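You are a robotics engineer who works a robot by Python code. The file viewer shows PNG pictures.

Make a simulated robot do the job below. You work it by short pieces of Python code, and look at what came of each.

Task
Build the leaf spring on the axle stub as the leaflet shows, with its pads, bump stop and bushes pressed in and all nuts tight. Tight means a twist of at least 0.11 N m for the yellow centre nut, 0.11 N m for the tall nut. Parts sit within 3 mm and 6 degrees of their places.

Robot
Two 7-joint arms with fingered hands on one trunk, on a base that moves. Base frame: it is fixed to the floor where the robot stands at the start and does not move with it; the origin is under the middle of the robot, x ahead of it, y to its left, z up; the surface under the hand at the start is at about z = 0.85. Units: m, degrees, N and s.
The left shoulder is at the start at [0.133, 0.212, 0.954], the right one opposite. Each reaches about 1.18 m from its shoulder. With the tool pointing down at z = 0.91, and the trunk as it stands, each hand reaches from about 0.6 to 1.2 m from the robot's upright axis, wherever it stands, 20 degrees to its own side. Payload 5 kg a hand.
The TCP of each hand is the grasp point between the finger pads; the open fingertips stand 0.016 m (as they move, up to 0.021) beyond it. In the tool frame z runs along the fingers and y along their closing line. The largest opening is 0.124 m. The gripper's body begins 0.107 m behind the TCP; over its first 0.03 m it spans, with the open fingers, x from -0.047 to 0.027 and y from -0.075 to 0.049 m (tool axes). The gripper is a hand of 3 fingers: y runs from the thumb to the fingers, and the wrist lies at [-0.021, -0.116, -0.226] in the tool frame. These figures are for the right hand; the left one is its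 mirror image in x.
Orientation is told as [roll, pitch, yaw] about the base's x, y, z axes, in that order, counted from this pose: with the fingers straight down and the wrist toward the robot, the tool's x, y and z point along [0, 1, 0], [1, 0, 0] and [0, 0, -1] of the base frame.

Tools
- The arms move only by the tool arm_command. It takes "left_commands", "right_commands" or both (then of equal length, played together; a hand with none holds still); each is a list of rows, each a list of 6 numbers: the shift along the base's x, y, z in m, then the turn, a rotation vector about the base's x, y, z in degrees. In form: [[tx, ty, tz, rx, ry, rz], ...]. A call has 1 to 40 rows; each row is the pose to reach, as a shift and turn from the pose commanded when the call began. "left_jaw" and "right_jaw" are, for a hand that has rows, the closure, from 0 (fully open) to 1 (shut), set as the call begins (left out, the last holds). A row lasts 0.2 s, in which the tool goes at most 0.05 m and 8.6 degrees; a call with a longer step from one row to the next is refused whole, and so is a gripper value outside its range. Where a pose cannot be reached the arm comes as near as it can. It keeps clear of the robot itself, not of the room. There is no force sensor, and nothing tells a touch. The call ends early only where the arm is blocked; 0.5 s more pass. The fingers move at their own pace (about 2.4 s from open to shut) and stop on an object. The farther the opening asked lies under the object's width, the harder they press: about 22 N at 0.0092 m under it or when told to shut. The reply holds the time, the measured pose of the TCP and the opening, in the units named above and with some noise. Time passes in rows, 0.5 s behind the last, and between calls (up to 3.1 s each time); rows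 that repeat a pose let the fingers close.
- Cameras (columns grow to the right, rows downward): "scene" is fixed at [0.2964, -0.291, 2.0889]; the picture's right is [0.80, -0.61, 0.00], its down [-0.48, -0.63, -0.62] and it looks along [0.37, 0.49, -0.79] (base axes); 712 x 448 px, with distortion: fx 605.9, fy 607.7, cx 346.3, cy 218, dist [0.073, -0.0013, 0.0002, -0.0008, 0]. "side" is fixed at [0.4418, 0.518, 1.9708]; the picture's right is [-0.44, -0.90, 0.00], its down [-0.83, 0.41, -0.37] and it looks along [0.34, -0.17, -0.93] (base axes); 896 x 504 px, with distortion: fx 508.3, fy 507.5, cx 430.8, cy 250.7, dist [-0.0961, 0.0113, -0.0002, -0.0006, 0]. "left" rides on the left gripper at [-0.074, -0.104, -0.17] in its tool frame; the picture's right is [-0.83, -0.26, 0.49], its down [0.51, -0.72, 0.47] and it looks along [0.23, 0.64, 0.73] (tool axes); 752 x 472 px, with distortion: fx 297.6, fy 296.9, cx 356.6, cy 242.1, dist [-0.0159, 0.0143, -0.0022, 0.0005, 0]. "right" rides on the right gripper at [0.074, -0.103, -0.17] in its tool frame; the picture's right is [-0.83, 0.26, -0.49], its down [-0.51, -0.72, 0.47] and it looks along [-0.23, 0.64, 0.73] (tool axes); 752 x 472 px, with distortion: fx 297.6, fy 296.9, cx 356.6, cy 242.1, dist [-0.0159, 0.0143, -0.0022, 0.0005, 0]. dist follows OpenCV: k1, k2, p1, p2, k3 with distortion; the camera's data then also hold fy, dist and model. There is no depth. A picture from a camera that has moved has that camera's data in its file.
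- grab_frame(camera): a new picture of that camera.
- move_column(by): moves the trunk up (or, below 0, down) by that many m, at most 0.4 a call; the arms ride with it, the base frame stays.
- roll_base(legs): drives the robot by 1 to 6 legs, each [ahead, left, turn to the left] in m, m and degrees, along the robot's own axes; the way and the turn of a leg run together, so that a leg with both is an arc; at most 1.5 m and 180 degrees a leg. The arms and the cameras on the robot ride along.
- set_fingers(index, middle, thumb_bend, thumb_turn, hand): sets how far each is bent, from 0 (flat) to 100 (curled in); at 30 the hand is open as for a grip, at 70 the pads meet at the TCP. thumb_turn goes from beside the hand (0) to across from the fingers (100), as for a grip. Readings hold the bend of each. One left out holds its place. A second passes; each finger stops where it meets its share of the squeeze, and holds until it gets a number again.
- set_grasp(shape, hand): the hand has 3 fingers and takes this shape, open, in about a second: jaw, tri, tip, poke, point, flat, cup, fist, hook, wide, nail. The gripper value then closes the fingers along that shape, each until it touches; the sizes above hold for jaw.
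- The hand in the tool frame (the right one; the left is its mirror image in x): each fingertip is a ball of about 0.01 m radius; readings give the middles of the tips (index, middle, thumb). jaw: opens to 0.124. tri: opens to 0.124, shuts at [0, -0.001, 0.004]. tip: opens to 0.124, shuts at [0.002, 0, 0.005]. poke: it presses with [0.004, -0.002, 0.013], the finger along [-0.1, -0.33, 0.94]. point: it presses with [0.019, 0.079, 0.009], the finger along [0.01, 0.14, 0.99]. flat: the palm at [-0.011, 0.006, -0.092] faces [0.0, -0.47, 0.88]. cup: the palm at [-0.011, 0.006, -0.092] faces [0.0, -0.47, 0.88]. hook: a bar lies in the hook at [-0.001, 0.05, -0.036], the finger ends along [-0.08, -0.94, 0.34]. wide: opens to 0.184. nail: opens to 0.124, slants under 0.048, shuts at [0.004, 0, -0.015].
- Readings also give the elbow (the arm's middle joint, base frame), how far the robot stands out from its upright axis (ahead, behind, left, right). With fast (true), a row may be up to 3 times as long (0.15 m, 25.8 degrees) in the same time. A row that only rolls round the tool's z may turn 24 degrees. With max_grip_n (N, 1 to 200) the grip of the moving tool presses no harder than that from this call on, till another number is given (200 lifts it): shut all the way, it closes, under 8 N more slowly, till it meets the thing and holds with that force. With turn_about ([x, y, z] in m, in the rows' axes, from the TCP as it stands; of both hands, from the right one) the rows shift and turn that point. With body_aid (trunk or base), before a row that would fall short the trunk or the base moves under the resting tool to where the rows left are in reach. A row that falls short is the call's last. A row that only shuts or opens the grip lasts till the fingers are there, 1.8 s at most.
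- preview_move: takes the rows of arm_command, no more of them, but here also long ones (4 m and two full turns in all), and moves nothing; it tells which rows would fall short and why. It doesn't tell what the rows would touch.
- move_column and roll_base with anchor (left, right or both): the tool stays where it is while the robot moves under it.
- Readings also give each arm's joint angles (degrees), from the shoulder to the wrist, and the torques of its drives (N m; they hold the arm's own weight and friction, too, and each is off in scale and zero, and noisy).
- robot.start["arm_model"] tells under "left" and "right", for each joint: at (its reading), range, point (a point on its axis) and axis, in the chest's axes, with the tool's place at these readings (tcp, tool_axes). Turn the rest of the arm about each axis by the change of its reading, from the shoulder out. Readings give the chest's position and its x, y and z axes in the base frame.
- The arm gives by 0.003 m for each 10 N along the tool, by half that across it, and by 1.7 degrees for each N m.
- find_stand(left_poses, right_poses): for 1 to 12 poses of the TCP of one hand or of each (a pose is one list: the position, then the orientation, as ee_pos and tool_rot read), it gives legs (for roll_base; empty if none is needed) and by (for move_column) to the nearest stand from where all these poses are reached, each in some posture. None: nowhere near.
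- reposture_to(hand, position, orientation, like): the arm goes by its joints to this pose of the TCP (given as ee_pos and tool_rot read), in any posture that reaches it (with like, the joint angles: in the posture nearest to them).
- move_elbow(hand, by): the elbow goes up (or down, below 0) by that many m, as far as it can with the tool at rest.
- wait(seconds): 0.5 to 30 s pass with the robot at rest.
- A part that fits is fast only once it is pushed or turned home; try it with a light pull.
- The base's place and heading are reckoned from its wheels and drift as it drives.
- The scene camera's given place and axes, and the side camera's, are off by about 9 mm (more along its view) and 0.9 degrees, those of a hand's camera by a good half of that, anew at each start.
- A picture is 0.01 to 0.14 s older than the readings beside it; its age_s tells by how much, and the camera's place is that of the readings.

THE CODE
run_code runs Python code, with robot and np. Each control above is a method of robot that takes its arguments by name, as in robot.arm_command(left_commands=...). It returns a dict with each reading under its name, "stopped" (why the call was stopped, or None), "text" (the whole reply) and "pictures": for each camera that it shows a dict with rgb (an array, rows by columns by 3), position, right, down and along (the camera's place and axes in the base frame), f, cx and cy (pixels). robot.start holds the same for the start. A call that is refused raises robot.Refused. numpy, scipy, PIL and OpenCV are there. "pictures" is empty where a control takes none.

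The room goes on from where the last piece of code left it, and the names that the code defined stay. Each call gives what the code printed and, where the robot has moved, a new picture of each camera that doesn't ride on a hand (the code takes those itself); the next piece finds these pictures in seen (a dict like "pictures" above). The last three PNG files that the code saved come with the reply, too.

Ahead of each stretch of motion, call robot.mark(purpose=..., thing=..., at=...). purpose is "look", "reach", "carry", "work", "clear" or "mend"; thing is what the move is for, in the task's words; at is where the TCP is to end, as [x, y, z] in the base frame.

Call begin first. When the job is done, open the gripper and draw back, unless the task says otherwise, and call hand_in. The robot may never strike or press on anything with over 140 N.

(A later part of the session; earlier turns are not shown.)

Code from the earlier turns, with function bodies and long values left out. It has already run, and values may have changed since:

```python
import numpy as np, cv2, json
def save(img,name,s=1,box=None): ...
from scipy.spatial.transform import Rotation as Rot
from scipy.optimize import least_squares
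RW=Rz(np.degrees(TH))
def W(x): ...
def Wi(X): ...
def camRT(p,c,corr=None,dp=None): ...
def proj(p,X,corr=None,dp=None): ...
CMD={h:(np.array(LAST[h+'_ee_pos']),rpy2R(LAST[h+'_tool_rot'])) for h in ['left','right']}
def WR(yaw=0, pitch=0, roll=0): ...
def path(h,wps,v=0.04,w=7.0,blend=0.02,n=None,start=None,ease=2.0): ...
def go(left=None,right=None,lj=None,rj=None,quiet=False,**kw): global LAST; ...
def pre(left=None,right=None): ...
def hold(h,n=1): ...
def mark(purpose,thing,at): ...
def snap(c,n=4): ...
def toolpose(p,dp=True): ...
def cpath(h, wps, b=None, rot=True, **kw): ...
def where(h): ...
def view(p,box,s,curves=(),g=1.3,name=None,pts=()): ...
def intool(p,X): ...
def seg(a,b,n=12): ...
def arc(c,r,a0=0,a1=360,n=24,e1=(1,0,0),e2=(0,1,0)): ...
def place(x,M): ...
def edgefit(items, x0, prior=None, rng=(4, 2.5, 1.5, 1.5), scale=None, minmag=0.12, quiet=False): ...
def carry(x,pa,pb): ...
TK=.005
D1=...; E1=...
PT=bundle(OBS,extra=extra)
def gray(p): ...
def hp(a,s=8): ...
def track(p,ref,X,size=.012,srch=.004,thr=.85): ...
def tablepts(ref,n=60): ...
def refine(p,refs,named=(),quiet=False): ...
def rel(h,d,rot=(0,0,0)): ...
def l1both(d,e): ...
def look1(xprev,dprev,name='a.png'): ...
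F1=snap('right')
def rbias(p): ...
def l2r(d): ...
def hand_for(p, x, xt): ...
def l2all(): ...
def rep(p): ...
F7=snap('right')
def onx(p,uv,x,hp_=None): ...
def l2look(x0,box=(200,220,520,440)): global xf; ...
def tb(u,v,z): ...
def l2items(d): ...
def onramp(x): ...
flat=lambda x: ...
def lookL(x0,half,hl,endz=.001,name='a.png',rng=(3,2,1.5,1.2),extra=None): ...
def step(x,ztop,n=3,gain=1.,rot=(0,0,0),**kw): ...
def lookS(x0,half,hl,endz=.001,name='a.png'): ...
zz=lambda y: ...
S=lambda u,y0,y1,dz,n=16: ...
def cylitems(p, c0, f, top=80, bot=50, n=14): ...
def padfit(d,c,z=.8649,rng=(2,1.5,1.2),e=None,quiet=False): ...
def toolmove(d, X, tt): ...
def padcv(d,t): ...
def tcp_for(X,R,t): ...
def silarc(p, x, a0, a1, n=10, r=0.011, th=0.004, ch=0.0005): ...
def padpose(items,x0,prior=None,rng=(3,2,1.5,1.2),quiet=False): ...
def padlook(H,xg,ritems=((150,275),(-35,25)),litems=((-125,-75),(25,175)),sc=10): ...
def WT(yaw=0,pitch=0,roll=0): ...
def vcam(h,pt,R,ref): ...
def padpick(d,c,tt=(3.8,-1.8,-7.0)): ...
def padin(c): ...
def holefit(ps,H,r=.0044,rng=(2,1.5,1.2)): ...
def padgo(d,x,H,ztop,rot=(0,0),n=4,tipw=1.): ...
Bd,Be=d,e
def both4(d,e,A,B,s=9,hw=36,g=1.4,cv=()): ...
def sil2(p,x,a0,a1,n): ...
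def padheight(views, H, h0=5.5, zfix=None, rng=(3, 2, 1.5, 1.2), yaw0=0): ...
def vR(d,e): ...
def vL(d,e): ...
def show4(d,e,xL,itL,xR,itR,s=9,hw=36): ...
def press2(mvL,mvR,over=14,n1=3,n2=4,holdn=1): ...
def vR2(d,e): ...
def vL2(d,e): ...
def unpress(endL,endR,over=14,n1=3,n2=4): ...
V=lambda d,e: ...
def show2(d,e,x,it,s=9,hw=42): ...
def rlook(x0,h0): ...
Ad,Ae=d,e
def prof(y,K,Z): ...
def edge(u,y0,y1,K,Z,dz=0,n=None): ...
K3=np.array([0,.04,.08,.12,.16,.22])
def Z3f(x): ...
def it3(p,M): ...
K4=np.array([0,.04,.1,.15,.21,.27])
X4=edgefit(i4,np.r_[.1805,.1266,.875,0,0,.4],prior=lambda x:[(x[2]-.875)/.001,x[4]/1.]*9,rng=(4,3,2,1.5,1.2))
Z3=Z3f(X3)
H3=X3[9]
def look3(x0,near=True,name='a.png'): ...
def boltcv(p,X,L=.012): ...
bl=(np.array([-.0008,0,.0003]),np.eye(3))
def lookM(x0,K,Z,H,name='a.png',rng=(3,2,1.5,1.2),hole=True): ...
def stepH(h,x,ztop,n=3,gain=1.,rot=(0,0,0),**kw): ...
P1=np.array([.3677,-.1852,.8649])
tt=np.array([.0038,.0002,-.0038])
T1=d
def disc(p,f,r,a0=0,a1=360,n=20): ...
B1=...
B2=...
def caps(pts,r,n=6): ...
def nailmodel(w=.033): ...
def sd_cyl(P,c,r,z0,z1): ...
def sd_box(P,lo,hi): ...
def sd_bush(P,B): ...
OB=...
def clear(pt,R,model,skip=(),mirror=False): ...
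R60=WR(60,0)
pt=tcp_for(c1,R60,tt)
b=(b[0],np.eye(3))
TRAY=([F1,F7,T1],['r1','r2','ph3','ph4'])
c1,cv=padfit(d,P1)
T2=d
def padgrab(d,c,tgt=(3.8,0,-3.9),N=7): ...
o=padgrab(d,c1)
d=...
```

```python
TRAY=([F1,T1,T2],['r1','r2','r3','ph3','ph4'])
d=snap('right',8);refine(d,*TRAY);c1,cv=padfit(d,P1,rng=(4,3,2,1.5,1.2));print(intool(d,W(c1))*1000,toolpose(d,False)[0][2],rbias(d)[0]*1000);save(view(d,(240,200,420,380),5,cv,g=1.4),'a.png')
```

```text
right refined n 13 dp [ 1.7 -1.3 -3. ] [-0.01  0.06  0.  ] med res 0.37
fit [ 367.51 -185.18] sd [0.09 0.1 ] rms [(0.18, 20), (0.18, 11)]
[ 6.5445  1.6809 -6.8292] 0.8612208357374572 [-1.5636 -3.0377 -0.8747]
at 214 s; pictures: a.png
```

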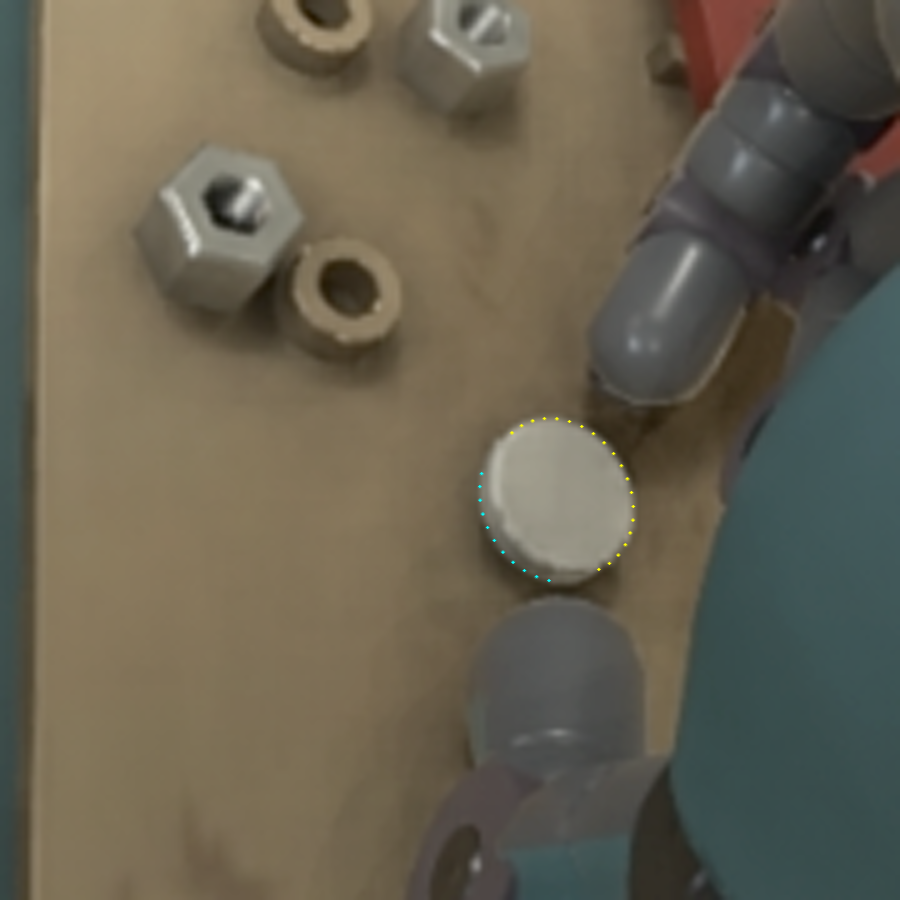

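```python
def refine(p,refs,named=(),quiet=False,srch=.0065):
    p.pop('dp',None);X=[];uv=[];sg=[]
    for ref in refs:
        if 'tp' not in ref: ref['tp']=tablepts(ref)
        for Y,sz,s in [(Y,.012,.4) for Y in ref['tp']]+[(PT[n],.006,.3) for n in named]:
            with np.errstate(all='ignore'):
                q0=proj(p,Y)
                if not(5<q0[0]<p['rgb'].shape[1]-5 and 5<q0[1]<p['rgb'].shape[0]-5): continue
                q=track(p,ref,Y,sz,srch)
                if q is None: q=track(p,ref,Y,sz,.004)
            if q is not None: X.append(Y);uv.append(q);sg.append(s)
    if len(X)<2: print('refine: no landmarks'); return
    X=np.array(X);uv=np.array(uv);sg=np.array(sg)[:,None]
    f=lambda d,k:np.r_[((proj(p,X[k],None,d)-uv[k])/sg[k]).ravel(),d[:3]/.0012,d[3:]/np.radians(.1)]
    k=np.ones(len(X),bool);s=least_squares(f,np.zeros(6),x_scale=1e-3,loss='soft_l1',args=(k,))
    res=np.linalg.norm(proj(p,X,None,s.x)-uv,axis=1);k=res<max(1.,3*np.median(res))
    s=least_squares(f,s.x,x_scale=1e-3,loss='soft_l1',args=(k,));p['dp']=s.x;p['nl']=int(k.sum())
    if not quiet: print(p['cam'],'refined n',k.sum(),'/',len(X),'dp',np.round(s.x[:3]@RW*1000,1),np.round(np.degrees(s.x[3:]),2),'med res',round(float(np.median(np.linalg.norm(proj(p,X)-uv,axis=1))),2))
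def padin(c):
    d=snap('right',4);refine(d,*TRAY);c2,cv=padfit(d,c,rng=(3,2,1.5,1.2),quiet=True);t=intool(d,W(c2))*1000;print('pad',np.round(c2*1000,1),'in tool',np.round(t,1));return d,c2,t,cv
refine(d,*TRAY);c1,cv=padfit(d,P1);print(intool(d,W(c1))*1000)
def padgrab(d,c,tgt=(3.8,0,-3.9),N=7,tries=2):
    for k in range(tries):
        mv=toolmove(d,c,tgt);print('mv',np.round(mv,1))
        r=go(right=path('right',[rel('right',mv)],n=2 if np.linalg.norm(mv)>5 else 1,ease=.5),quiet=True)
        d,c,t,cv=padin(c)
        if d.get('nl',0)<4: return None
        if abs(t[0]-tgt[0])<1.5 and abs(t[1]-tgt[1])<2.5 and -5.4<t[2]<-2.9: break
    else: return None
    r=go(right=hold('right',1),rj=1.0,max_grip_n=N);print(r['right_fingertips'])
    d0=snap('right',4)
    return d0,t
o=padgrab(d,c1,tries=1)
if o:
    d0,t=o;mark('carry','white pad',[.004,.2,.94])
    r=go(right=path('right',[rel('right',[0,0,36])],n=5,ease=1))
    d=snap('right',6);tp=np.array([.0036,.0004,-.0034])
    save(np.hstack([view(d0,(325,270,385,340),12,padcv(d0,tp),g=1.4),view(d,(325,270,385,340),12,padcv(d,tp),g=1.4)]),'a.png')
```

```text
right refined n 24 / 26 dp [ 2.2 -1.3 -2.8] [-0.08  0.16  0.01] med res 0.29
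fit [ 367.55 -185.26] sd [0.09 0.1 ] rms [(0.13, 20), (0.21, 11)]
[ 6.5916  1.6664 -6.8943]
mv [-1.6  2.8  3. ]
right refined n 27 / 29 dp [ 1.1 -2.5 -0.6] [-0.06 -0.01  0.06] med res 0.2
pad [ 367.5 -185.2  864.9] in tool [ 3.2 -0.4 -4.5]
right t 216.7 at [ 369.3 -185.2  860.6] err [-3.  -1.1 -1.3] [0.   0.   0.04] w 0.011 bend [74.0, 97.0, 50.0, 100.0] elb [-0.08 -0.45  1.05]
   right joints allow a turn about the tool's z of [160.0, -30.0]
[[0.006, 0.0133, -0.0138], [-0.0126, -0.0044, -0.0646], [0.0022, -0.0202, -0.0167]]
right t 218.3 at [ 370.9 -184.7  898.4] err [-1.4 -0.7  0.5] [0.   0.   0.04] w 0.0108 bend [74.0, 100.0, 50.0, 100.0] elb [-0.08 -0.45  1.07]
   right joints allow a turn about the tool's z of [160.0, -30.0]
at 218 s; pictures: scene, side, a.png
```

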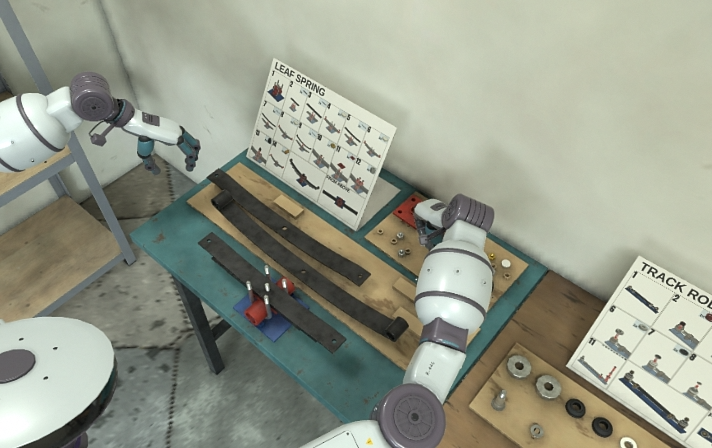

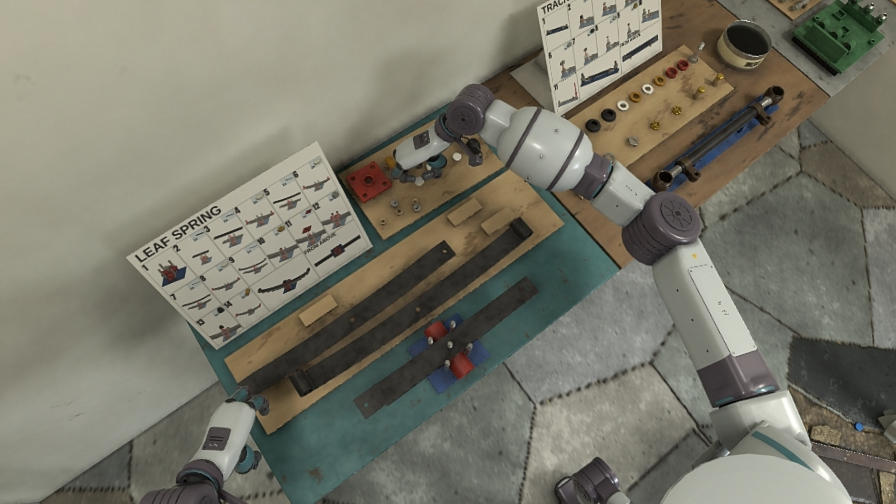

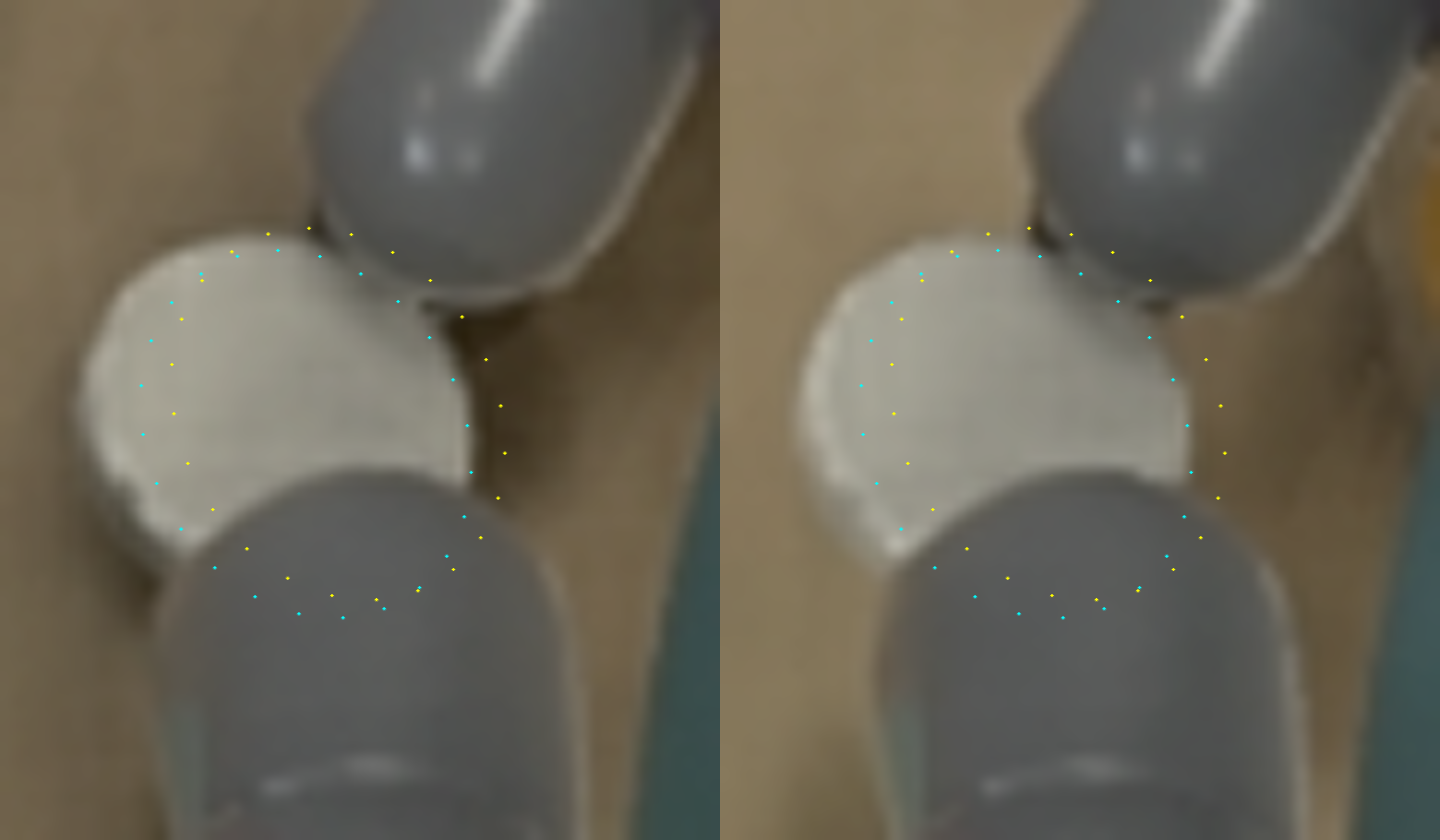

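```python
import inspect
names='save grab snap view uz proj ray onz tri ortho circ arc seg cylsil boltcv balls toolpose intool toolmove tcp_for refine edgefit mk place carry hand_for edge look3 lookM stepH lookL step padfit padin padgrab padcv padpose padlook padgo holefit padheight show2 show4 rlook press2 unpress vcam clear nailmodel disc WR WT path cpath rbias rel hold go pre where jaw mark W Wi'.split()
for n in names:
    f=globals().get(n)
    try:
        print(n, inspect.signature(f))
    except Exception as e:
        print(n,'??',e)
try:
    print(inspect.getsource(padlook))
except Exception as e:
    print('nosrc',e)
print(where())
```

```text
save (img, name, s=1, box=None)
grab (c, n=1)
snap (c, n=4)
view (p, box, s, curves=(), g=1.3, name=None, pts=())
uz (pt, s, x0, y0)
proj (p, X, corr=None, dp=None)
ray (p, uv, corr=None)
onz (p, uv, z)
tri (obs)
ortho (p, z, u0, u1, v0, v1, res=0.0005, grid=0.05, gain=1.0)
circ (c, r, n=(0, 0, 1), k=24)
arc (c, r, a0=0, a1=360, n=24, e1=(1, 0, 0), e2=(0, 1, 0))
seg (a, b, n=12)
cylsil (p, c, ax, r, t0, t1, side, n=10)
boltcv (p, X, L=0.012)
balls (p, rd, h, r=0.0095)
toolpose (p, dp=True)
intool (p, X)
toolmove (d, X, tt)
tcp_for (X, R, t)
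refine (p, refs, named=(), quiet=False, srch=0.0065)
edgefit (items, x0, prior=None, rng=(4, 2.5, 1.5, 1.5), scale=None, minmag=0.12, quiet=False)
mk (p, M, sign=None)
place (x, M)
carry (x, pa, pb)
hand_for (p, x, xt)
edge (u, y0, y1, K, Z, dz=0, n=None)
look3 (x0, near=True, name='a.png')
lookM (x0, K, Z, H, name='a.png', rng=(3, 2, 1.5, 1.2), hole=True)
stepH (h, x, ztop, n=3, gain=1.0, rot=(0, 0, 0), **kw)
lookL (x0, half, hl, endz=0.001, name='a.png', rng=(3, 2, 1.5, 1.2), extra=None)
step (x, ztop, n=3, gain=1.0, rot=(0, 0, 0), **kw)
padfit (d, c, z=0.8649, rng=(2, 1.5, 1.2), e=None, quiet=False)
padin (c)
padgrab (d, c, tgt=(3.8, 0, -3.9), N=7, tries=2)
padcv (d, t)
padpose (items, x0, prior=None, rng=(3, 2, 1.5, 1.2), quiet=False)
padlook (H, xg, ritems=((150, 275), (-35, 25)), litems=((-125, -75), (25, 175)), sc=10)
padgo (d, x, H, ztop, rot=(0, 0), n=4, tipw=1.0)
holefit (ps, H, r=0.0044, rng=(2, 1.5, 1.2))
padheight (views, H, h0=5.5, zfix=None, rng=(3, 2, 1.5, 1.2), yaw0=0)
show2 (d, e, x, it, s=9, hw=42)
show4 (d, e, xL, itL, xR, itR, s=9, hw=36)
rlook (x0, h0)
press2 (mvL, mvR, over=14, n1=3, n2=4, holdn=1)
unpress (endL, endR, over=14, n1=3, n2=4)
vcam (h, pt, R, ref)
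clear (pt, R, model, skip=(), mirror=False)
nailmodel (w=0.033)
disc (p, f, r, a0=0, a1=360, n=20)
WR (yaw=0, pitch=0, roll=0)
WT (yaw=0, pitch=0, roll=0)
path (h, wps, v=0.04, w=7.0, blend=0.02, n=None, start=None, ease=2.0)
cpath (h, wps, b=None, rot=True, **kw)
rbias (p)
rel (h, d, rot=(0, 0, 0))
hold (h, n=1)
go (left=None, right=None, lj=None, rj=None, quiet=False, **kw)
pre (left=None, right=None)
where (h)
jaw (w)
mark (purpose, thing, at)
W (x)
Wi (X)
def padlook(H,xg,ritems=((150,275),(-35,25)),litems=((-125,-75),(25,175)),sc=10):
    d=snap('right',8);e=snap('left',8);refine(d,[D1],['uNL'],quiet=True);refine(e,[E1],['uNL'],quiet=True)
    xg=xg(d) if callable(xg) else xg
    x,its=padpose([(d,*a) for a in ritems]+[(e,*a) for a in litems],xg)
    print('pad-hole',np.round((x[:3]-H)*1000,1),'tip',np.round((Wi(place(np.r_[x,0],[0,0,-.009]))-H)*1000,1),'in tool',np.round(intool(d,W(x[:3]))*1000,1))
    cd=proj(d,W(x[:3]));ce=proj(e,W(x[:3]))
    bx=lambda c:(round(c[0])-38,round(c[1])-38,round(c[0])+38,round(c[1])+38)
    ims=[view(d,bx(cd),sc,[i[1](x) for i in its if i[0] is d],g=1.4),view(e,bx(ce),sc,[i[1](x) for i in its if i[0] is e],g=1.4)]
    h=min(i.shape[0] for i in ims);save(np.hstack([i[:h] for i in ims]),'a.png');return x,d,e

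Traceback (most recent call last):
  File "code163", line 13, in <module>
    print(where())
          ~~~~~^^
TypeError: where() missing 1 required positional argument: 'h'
at 218 s; pictures: none, as the robot has not moved
```

```python
d=snap('right',4);e=snap('left',4)
save(np.vstack([d['rgb'],e['rgb']]),'a.png',1.5)
s_=snap('side',2);save(s_['rgb'],'b.png',1.6)
print(Wi(CMD['right'][0]),Wi(CMD['left'][0]),b,bl)
```

```text
[ 0.3723 -0.184   0.8979] [0.0608 0.385  1.0247] (array([-0.001 , -0.0024,  0.0023]), array([[1., 0., 0.],
       [0., 1., 0.],
       [0., 0., 1.]])) (array([-0.0008,  0.    ,  0.0003]), array([[1., 0., 0.],
       [0., 1., 0.],
       [0., 0., 1.]]))
at 218 s; pictures: a.png, b.png
```

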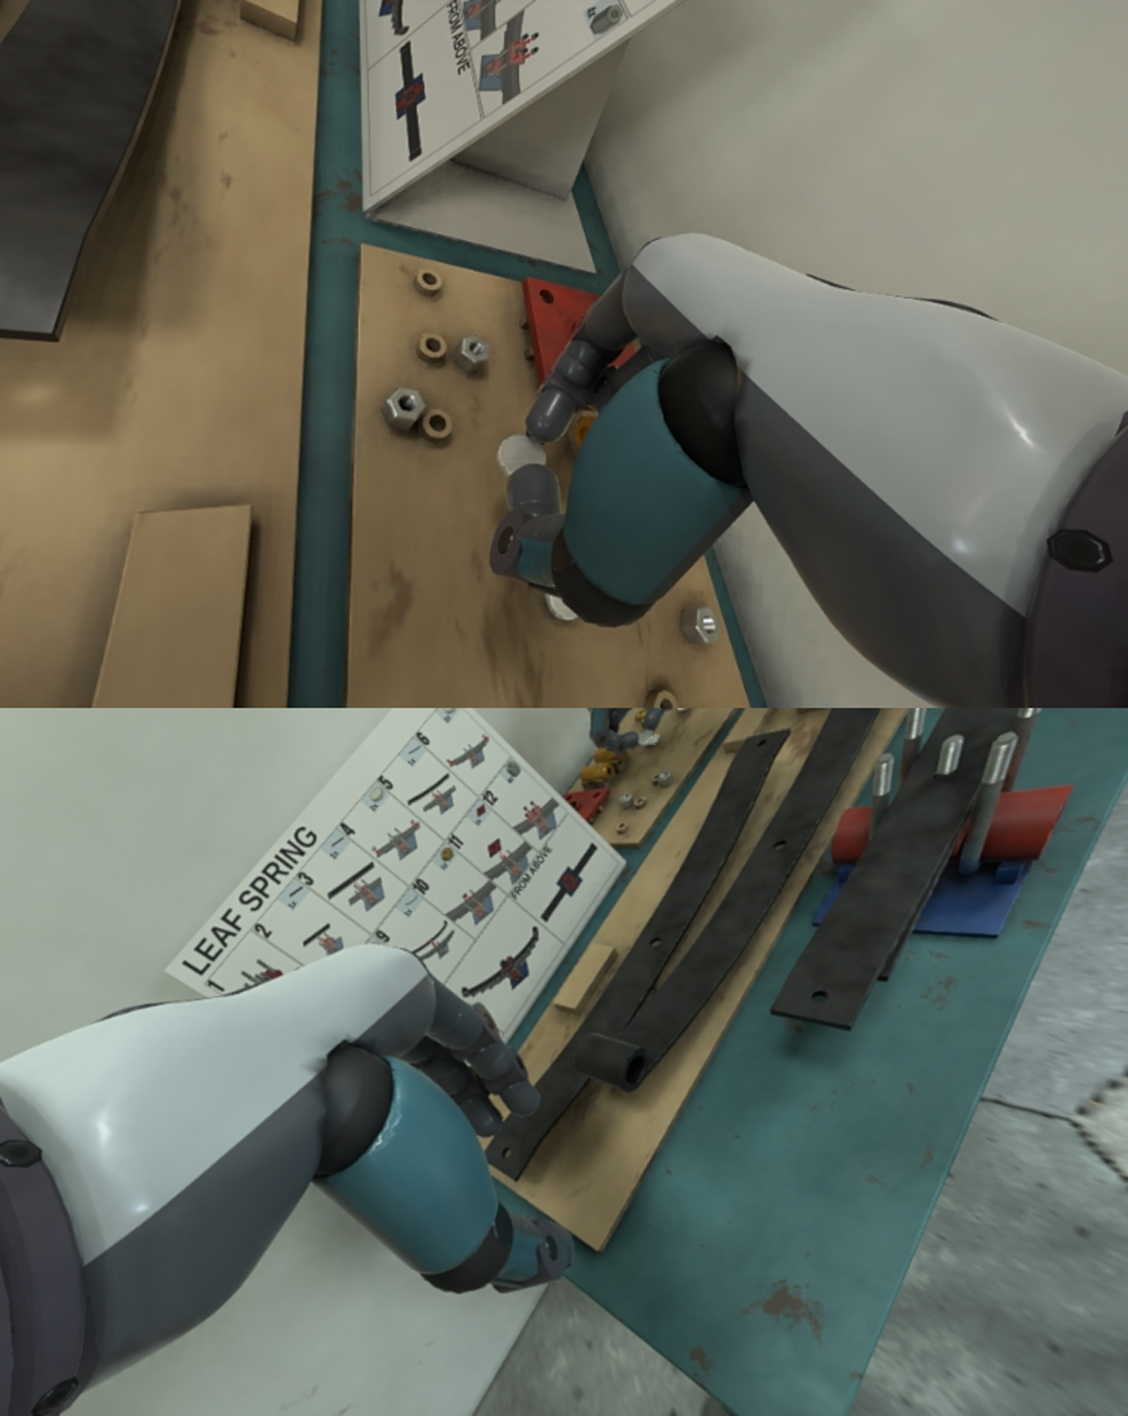

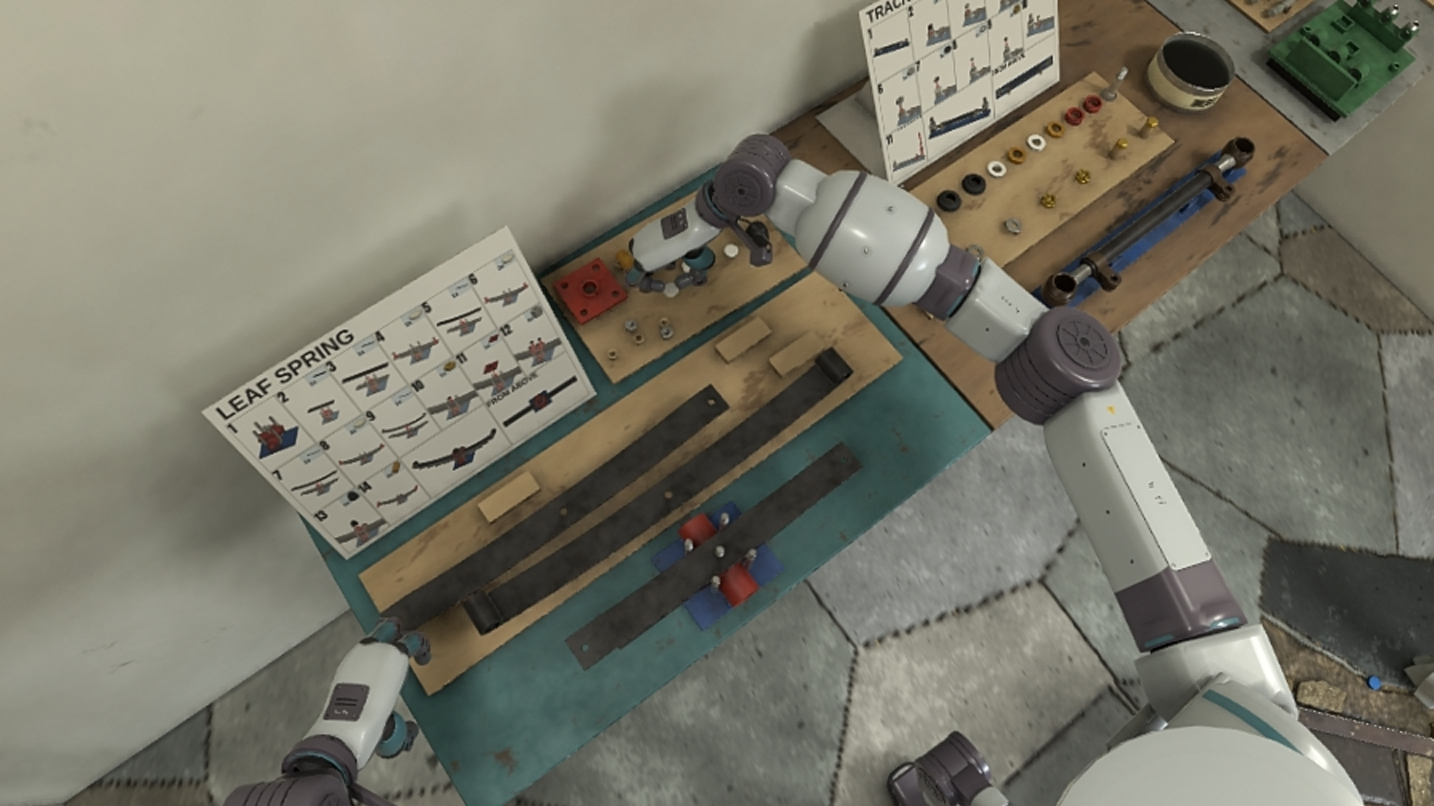

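```python
d=snap('right',8);refine(d,*TRAY);e=snap('left',8);refine(e,[E1,Ae],['uNL'])
pos,R=toolpose(d);print(Wi(pos))
x0=np.r_[Wi(pos+R@np.array([.007,0,-.004])),0,0]
c=proj(d,W(x0[:3]));ce=proj(e,W(x0[:3]));print(c,ce)
a=view(d,(c[0]-40,c[1]-40,c[0]+40,c[1]+40),9,[silarc(d,x0,0,360,36)],g=1.2)
b2=view(e,(ce[0]-20,max(0,ce[1]-20),ce[0]+20,max(0,ce[1]-20)+40),18,[silarc(e,x0,0,360,36)],g=1.2)
save(np.hstack([a,b2]),'a.png')
s_=snap('side',4)
hf,_=holefit([e],np.array([.0025,.2015,.936]));print(hf)
for H in ([.0025,.2015,.936],[.001,-.210,.936]):
    print(proj(e,W(H)),proj(s_,W(H)))
```

```text
right refined n 24 / 25 dp [ 1.3 -2.  -1.8] [-0.13 -0.01 -0.13] med res 0.26
left refined n 24 / 24 dp [-0.6  2.2 -0. ] [-0.04 -0.02 -0.09] med res 0.09
[ 0.3711 -0.1874  0.8969]
[349.1021 301.5311] [428.6637  19.4971]
fit [  6.04 193.02 926.4 ] sd [1.65 4.04 5.86] rms [(0.11, 20)]
[0.006  0.193  0.9264]
[546.0449 193.8948] [365.217  405.1265]
[ 714.8669 -105.9675] [527.3241 287.4893]
at 218 s; pictures: a.png
```

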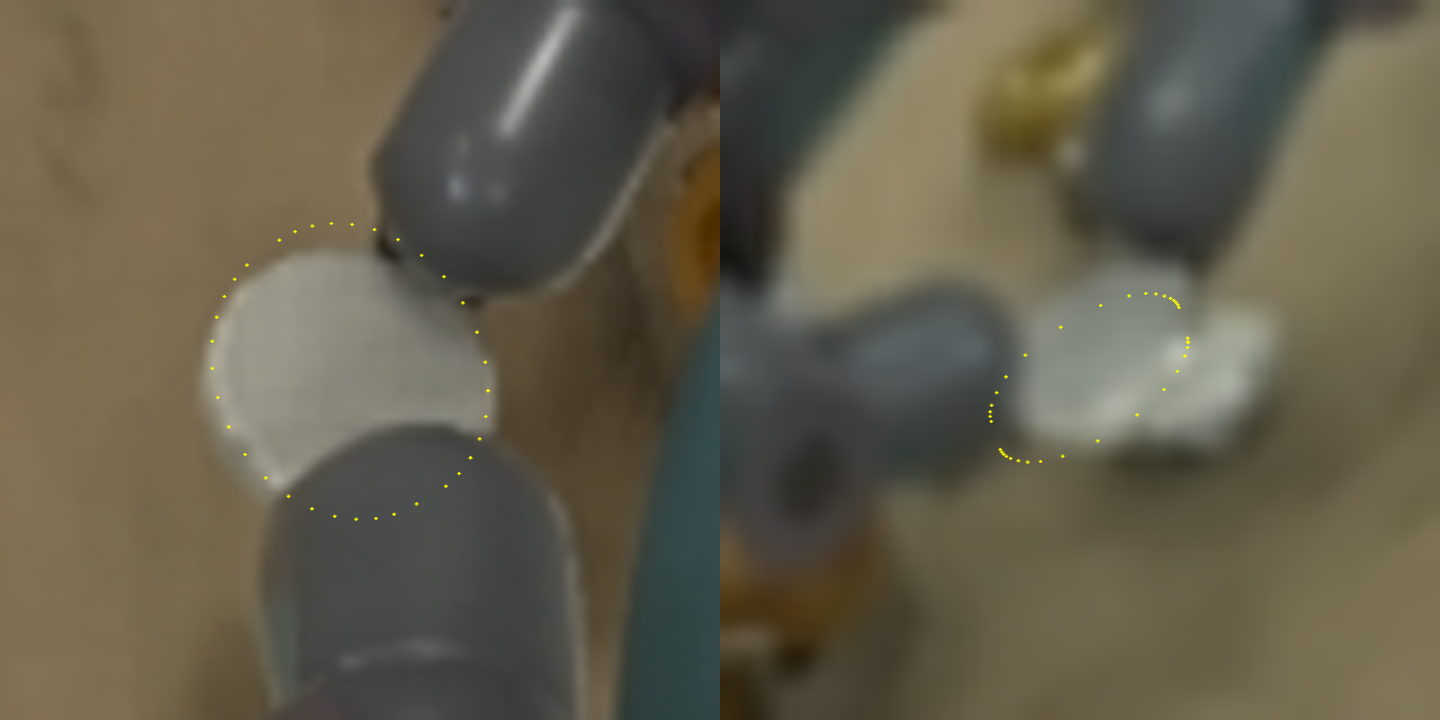

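```python
HL3=np.array([.0025,.2015,.936]);R22=WR(22)
b=(np.array([-.0015,-.0018,.0008]),np.eye(3))
tg=np.array([.0047,.196,.975])
mark('carry','pad to the left end hole of the third leaf',tg)
rr=cpath('right',[([.345,-.182,.955],WR(56)),([.23,-.08,1.005],WR(42)),([.04,.165,1.005],R22),(tg,R22)],b=b,v=.04,blend=.04)
print(len(rr));pre(right=rr)
r=go(right=rr)
d=snap('right',8);e=snap('left',8);refine(d,[D1],['uNL']);refine(e,[E1,Ae],['uNL'])
hf,its=holefit([d,e],HL3,rng=(4,3,2,1.5));print(hf)
save(np.hstack([view(d,(200,180,480,420),2.6,[its[0][1](hf)]),view(e,(410,60,690,300),2.6,[its[1][1](hf)])]),'a.png')
```

```text
17
['every row is in reach']
right t 222.1 at [  4.7 196.7 972.9] err [-1.5 -1.1 -1.3] [ 0.26 -0.11 -0.16] w 0.0108 bend [74.0, 100.0, 50.0, 100.0] elb [-0.05 -0.31  1.18]
   right joints allow a turn about the tool's z of [120.0, -220.0]
right refined n 3 / 4 dp [ 0.3 -1.5 -0.4] [-0.03 -0.01  0.  ] med res 0.25
left refined n 22 / 22 dp [-0.6  2.  -0.3] [-0.04 -0.03 -0.11] med res 0.12
fit [  3.34 198.98 931.16] sd [0.31 0.21 0.52] rms [(0.15, 12), (0.39, 17)]
[0.0033 0.199  0.9312]
at 222 s; pictures: scene, side, a.png
```

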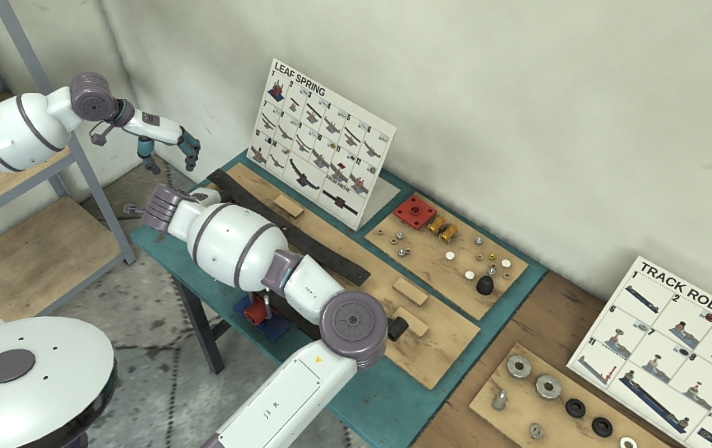

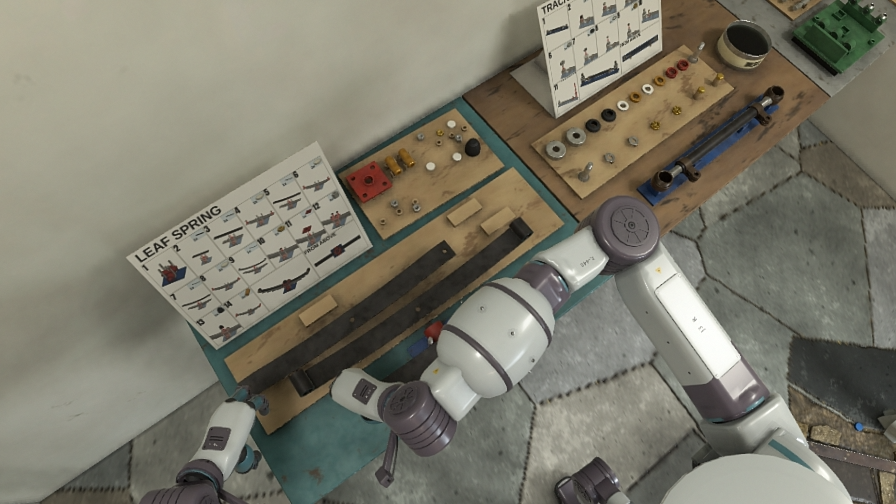

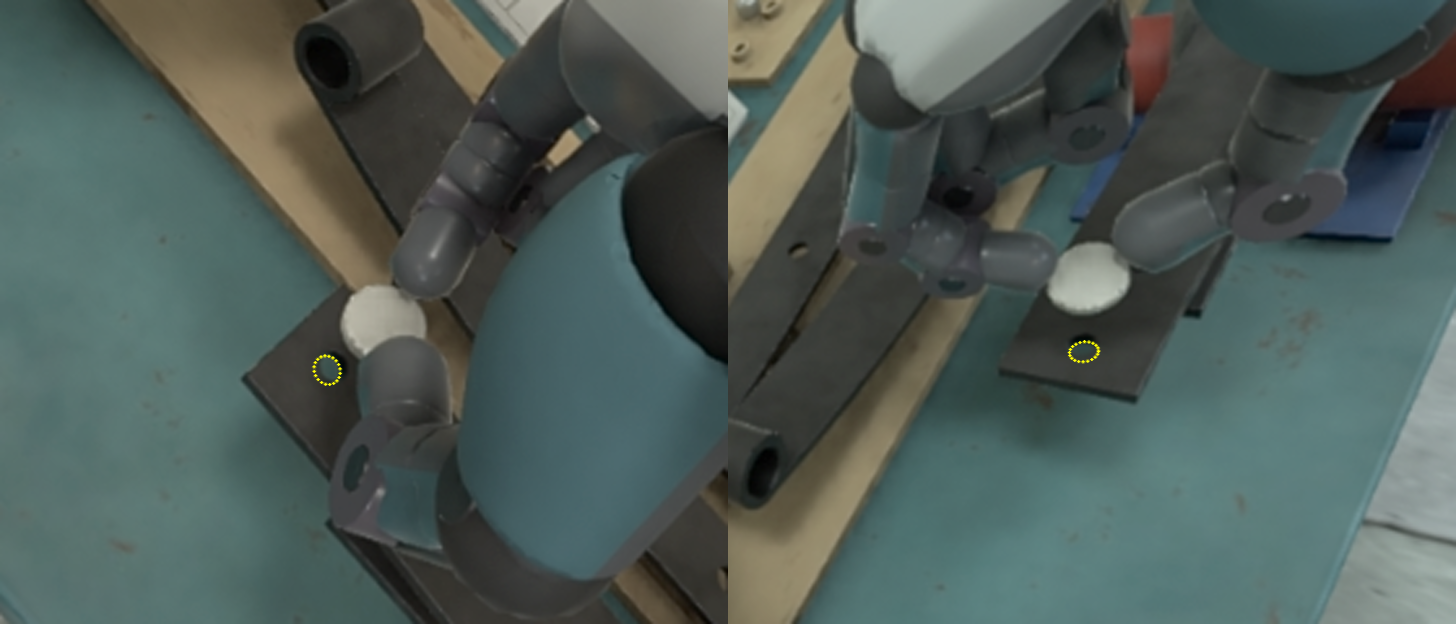

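```python
refine(d,[D1,Ad,Bd,E1,Ae],['uNL'])
def holeits(ps):
    return [(p,lambda x:W(arc(x[:3],.0044,n=20))) for p in ps]
Ht=np.array([.0033,.199,.9362])
ims=[]
for p in (d,e):
    c=proj(p,W(Ht));ims.append(view(p,(round(c[0])-15,round(c[1])-15,round(c[0])+15,round(c[1])+15),22,[W(arc(Ht,.0044)),W(arc(Ht-[0,0,.005],.0044))],g=1.8))
save(np.hstack(ims),'b.png')
pos,R=toolpose(d);xg=np.r_[Wi(pos+R@np.array([.007,-.001,-.005])),0,0]
x,its=padpose([(d,150,275),(d,-35,25),(e,-125,-75),(e,25,175)],xg)
print(np.round(intool(d,W(x[:3]))*1000,1))
show2(d,e,x,its,s=12,hw=28)
```

```text
right refined n 13 / 17 dp [ 0.8 -0.6 -0.3] [-0.03 -0.01  0.01] med res 0.12
fit [ -0.3  203.64 978.04 -19.74  -1.5 ] sd [0.15 0.24 0.29 2.35 2.54] rms [(0.13, 12), (0.11, 6), (0.23, 5), (0.12, 15)]
[ 7.4 -0.9 -3.5]
at 222 s; pictures: b.png, a.png
```

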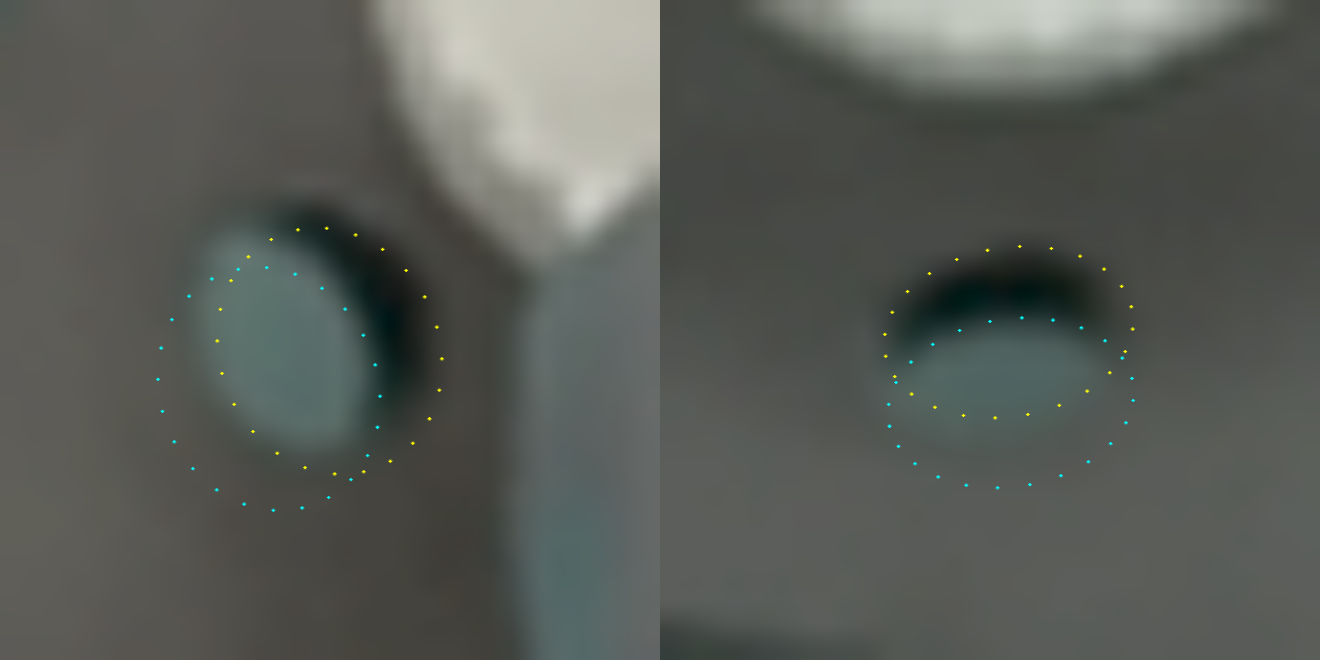

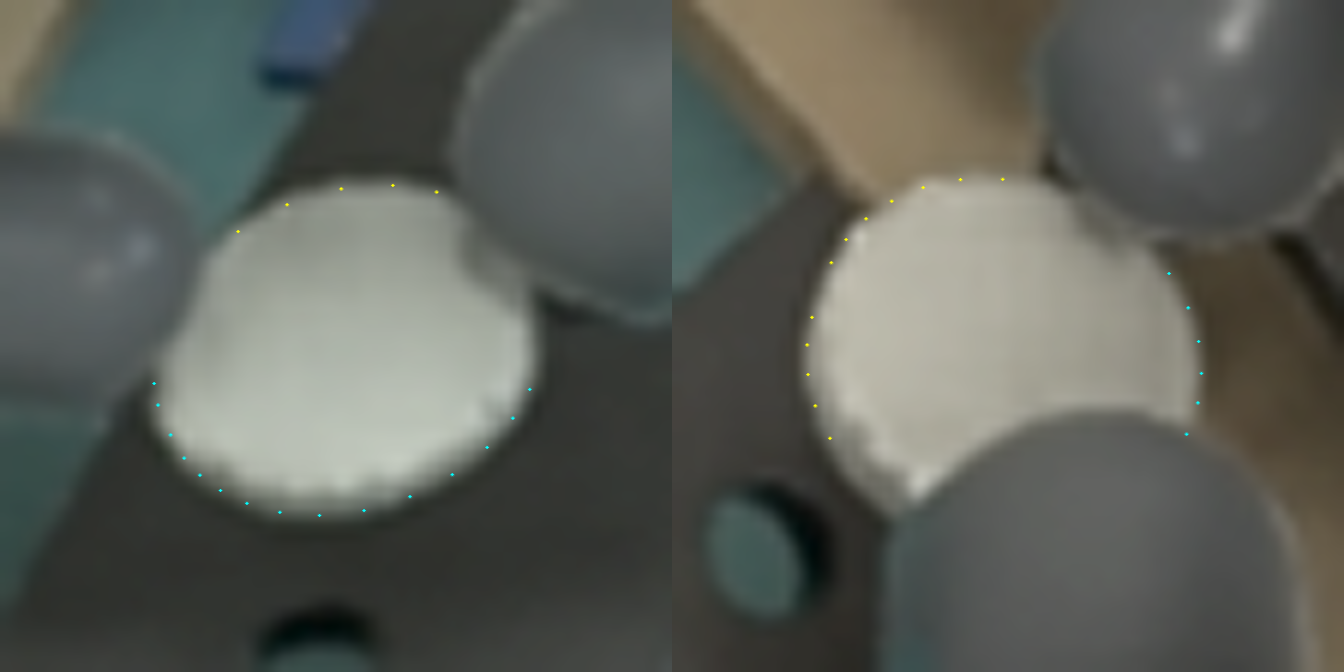

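```python
print(K3,Z3,H3,K4,globals().get('Z4'),X4)
def holefit2(ps,H,slope,r=.0044,rng=(2,1.5,1.2,1.),quiet=False):
    Rm=Rot.from_euler('x',slope,degrees=True).as_matrix();its=[]
    for p in ps:
        c=Wi(camRT(p,p['cam'])[1])-H;an=np.degrees(np.arctan2(c[1],c[0]))
        its+=[(p,lambda x,an=an:W(x[:3]+arc([0,0,0],r,an-55,an+55,8)@Rm.T)),(p,lambda x,an=an:W(x[:3]+arc([0,0,0],r,an+125,an+235,8)@Rm.T)),(p,lambda x,an=an:W(x[:3]+arc([0,0,-TK],r,an+135,an+225,7)@Rm.T))]
    return edgefit(its,H,rng=rng,minmag=.06,quiet=quiet),its
sl3=np.degrees(np.arctan((Z3[-1]-Z3[-2])/(K3[-1]-K3[-2])));print(sl3)
HL3,its=holefit2([d,e],np.array([.0042,.2005,.9362]),sl3,rng=(1.2,1,1))
show2(d,e,HL3,its,s=22,hw=15)
```

```text
[0.   0.04 0.08 0.12 0.16 0.22] [0.     0.     0.0007 0.0027 0.0103 0.0103] 0.205695226499439 [0.   0.04 0.1  0.15 0.21 0.27] None [ 0.1794  0.128   0.875  -1.3566 -0.0573  0.4995]
0.0
fit [  3.19 200.02 936.82] sd [0.2  0.18 0.36] rms [(0.13, 8), (0.19, 8), (0.18, 7), (0.29, 7), (0.11, 8), (0.31, 7)]
at 222 s; pictures: a.png
```

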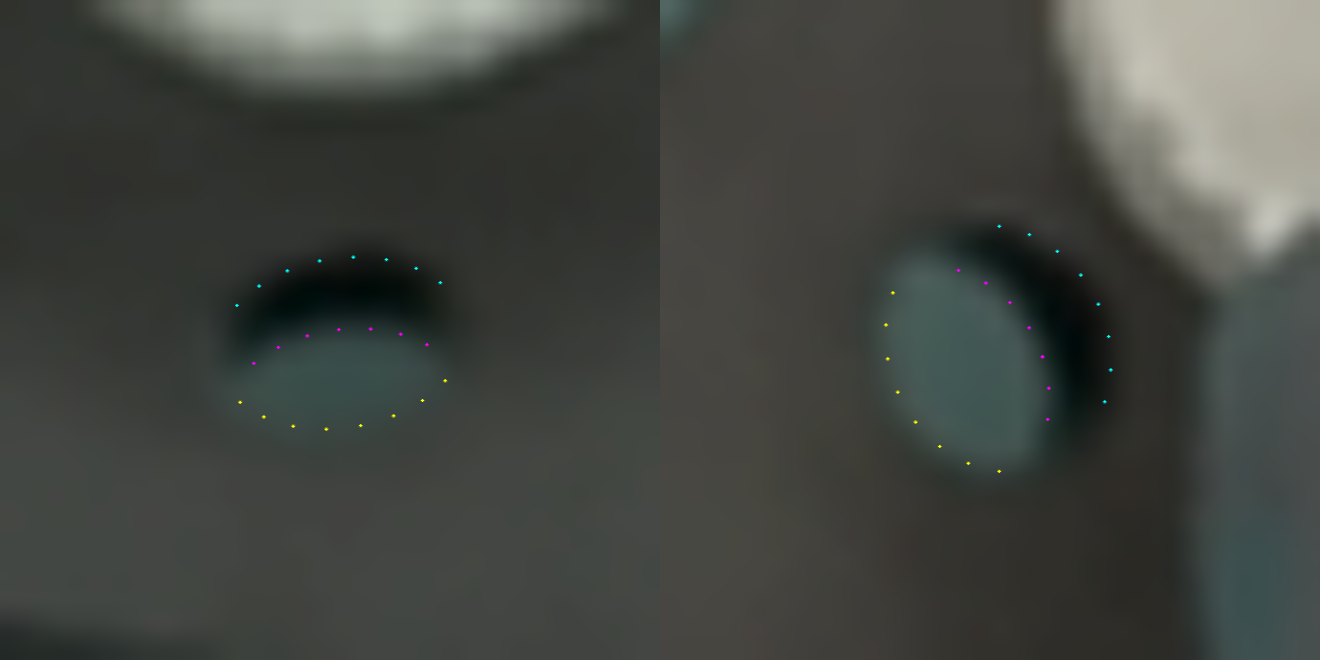

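```python
D3=d;E3=e
def padlook(H,xg,ritems=((150,275),(-35,25)),litems=((-125,-75),(25,175)),sc=12,rr=None,lr=None):
    d=snap('right',8);e=snap('left',8);refine(d,rr or [D3],quiet=True);refine(e,lr or [E3],quiet=True);print('nl',d.get('nl'),e.get('nl'))
    xg=xg(d) if callable(xg) else xg
    x,its=padpose([(d,*a) for a in ritems]+[(e,*a) for a in litems],xg)
    print('pad-hole',np.round((x[:3]-H)*1000,1),'tip',np.round((Wi(place(np.r_[x,0],[0,0,-.009]))-H)*1000,1),'in tool',np.round(intool(d,W(x[:3]))*1000,1))
    show2(d,e,x,its,s=sc,hw=32);return x,d,e
def padcarry(x,d0): return lambda d:carry(np.r_[x[:5],0],d0,d)[:5]
r=padgo(d,x,HL3,.0135,rot=(19,1.5),n=5)
x,d,e=padlook(HL3,padcarry(x,d))
```

```text
mv [  3.4  -2.  -29.7]
right t 223.7 at [  7.5 195.5 944.7] err [-2.  -0.3  0.2] [-0.07 -0.21  0.13] w 0.0108 bend [74.0, 100.0, 50.0, 100.0] elb [-0.06 -0.38  1.1 ]
   right joints allow a turn about the tool's z of [100.0, -230.0]
nl 24 34
fit [  3.74 198.68 949.94  -0.25  -5.59] sd [0.14 0.11 0.23 1.51 2.49] rms [(0.09, 12), (0.33, 6), (0.11, 5), (0.2, 15)]
pad-hole [ 0.5 -1.3 13.1] tip [ 1.4 -1.4  4.2] in tool [ 7.4 -0.8 -3.2]
at 224 s; pictures: scene, side, a.png
```

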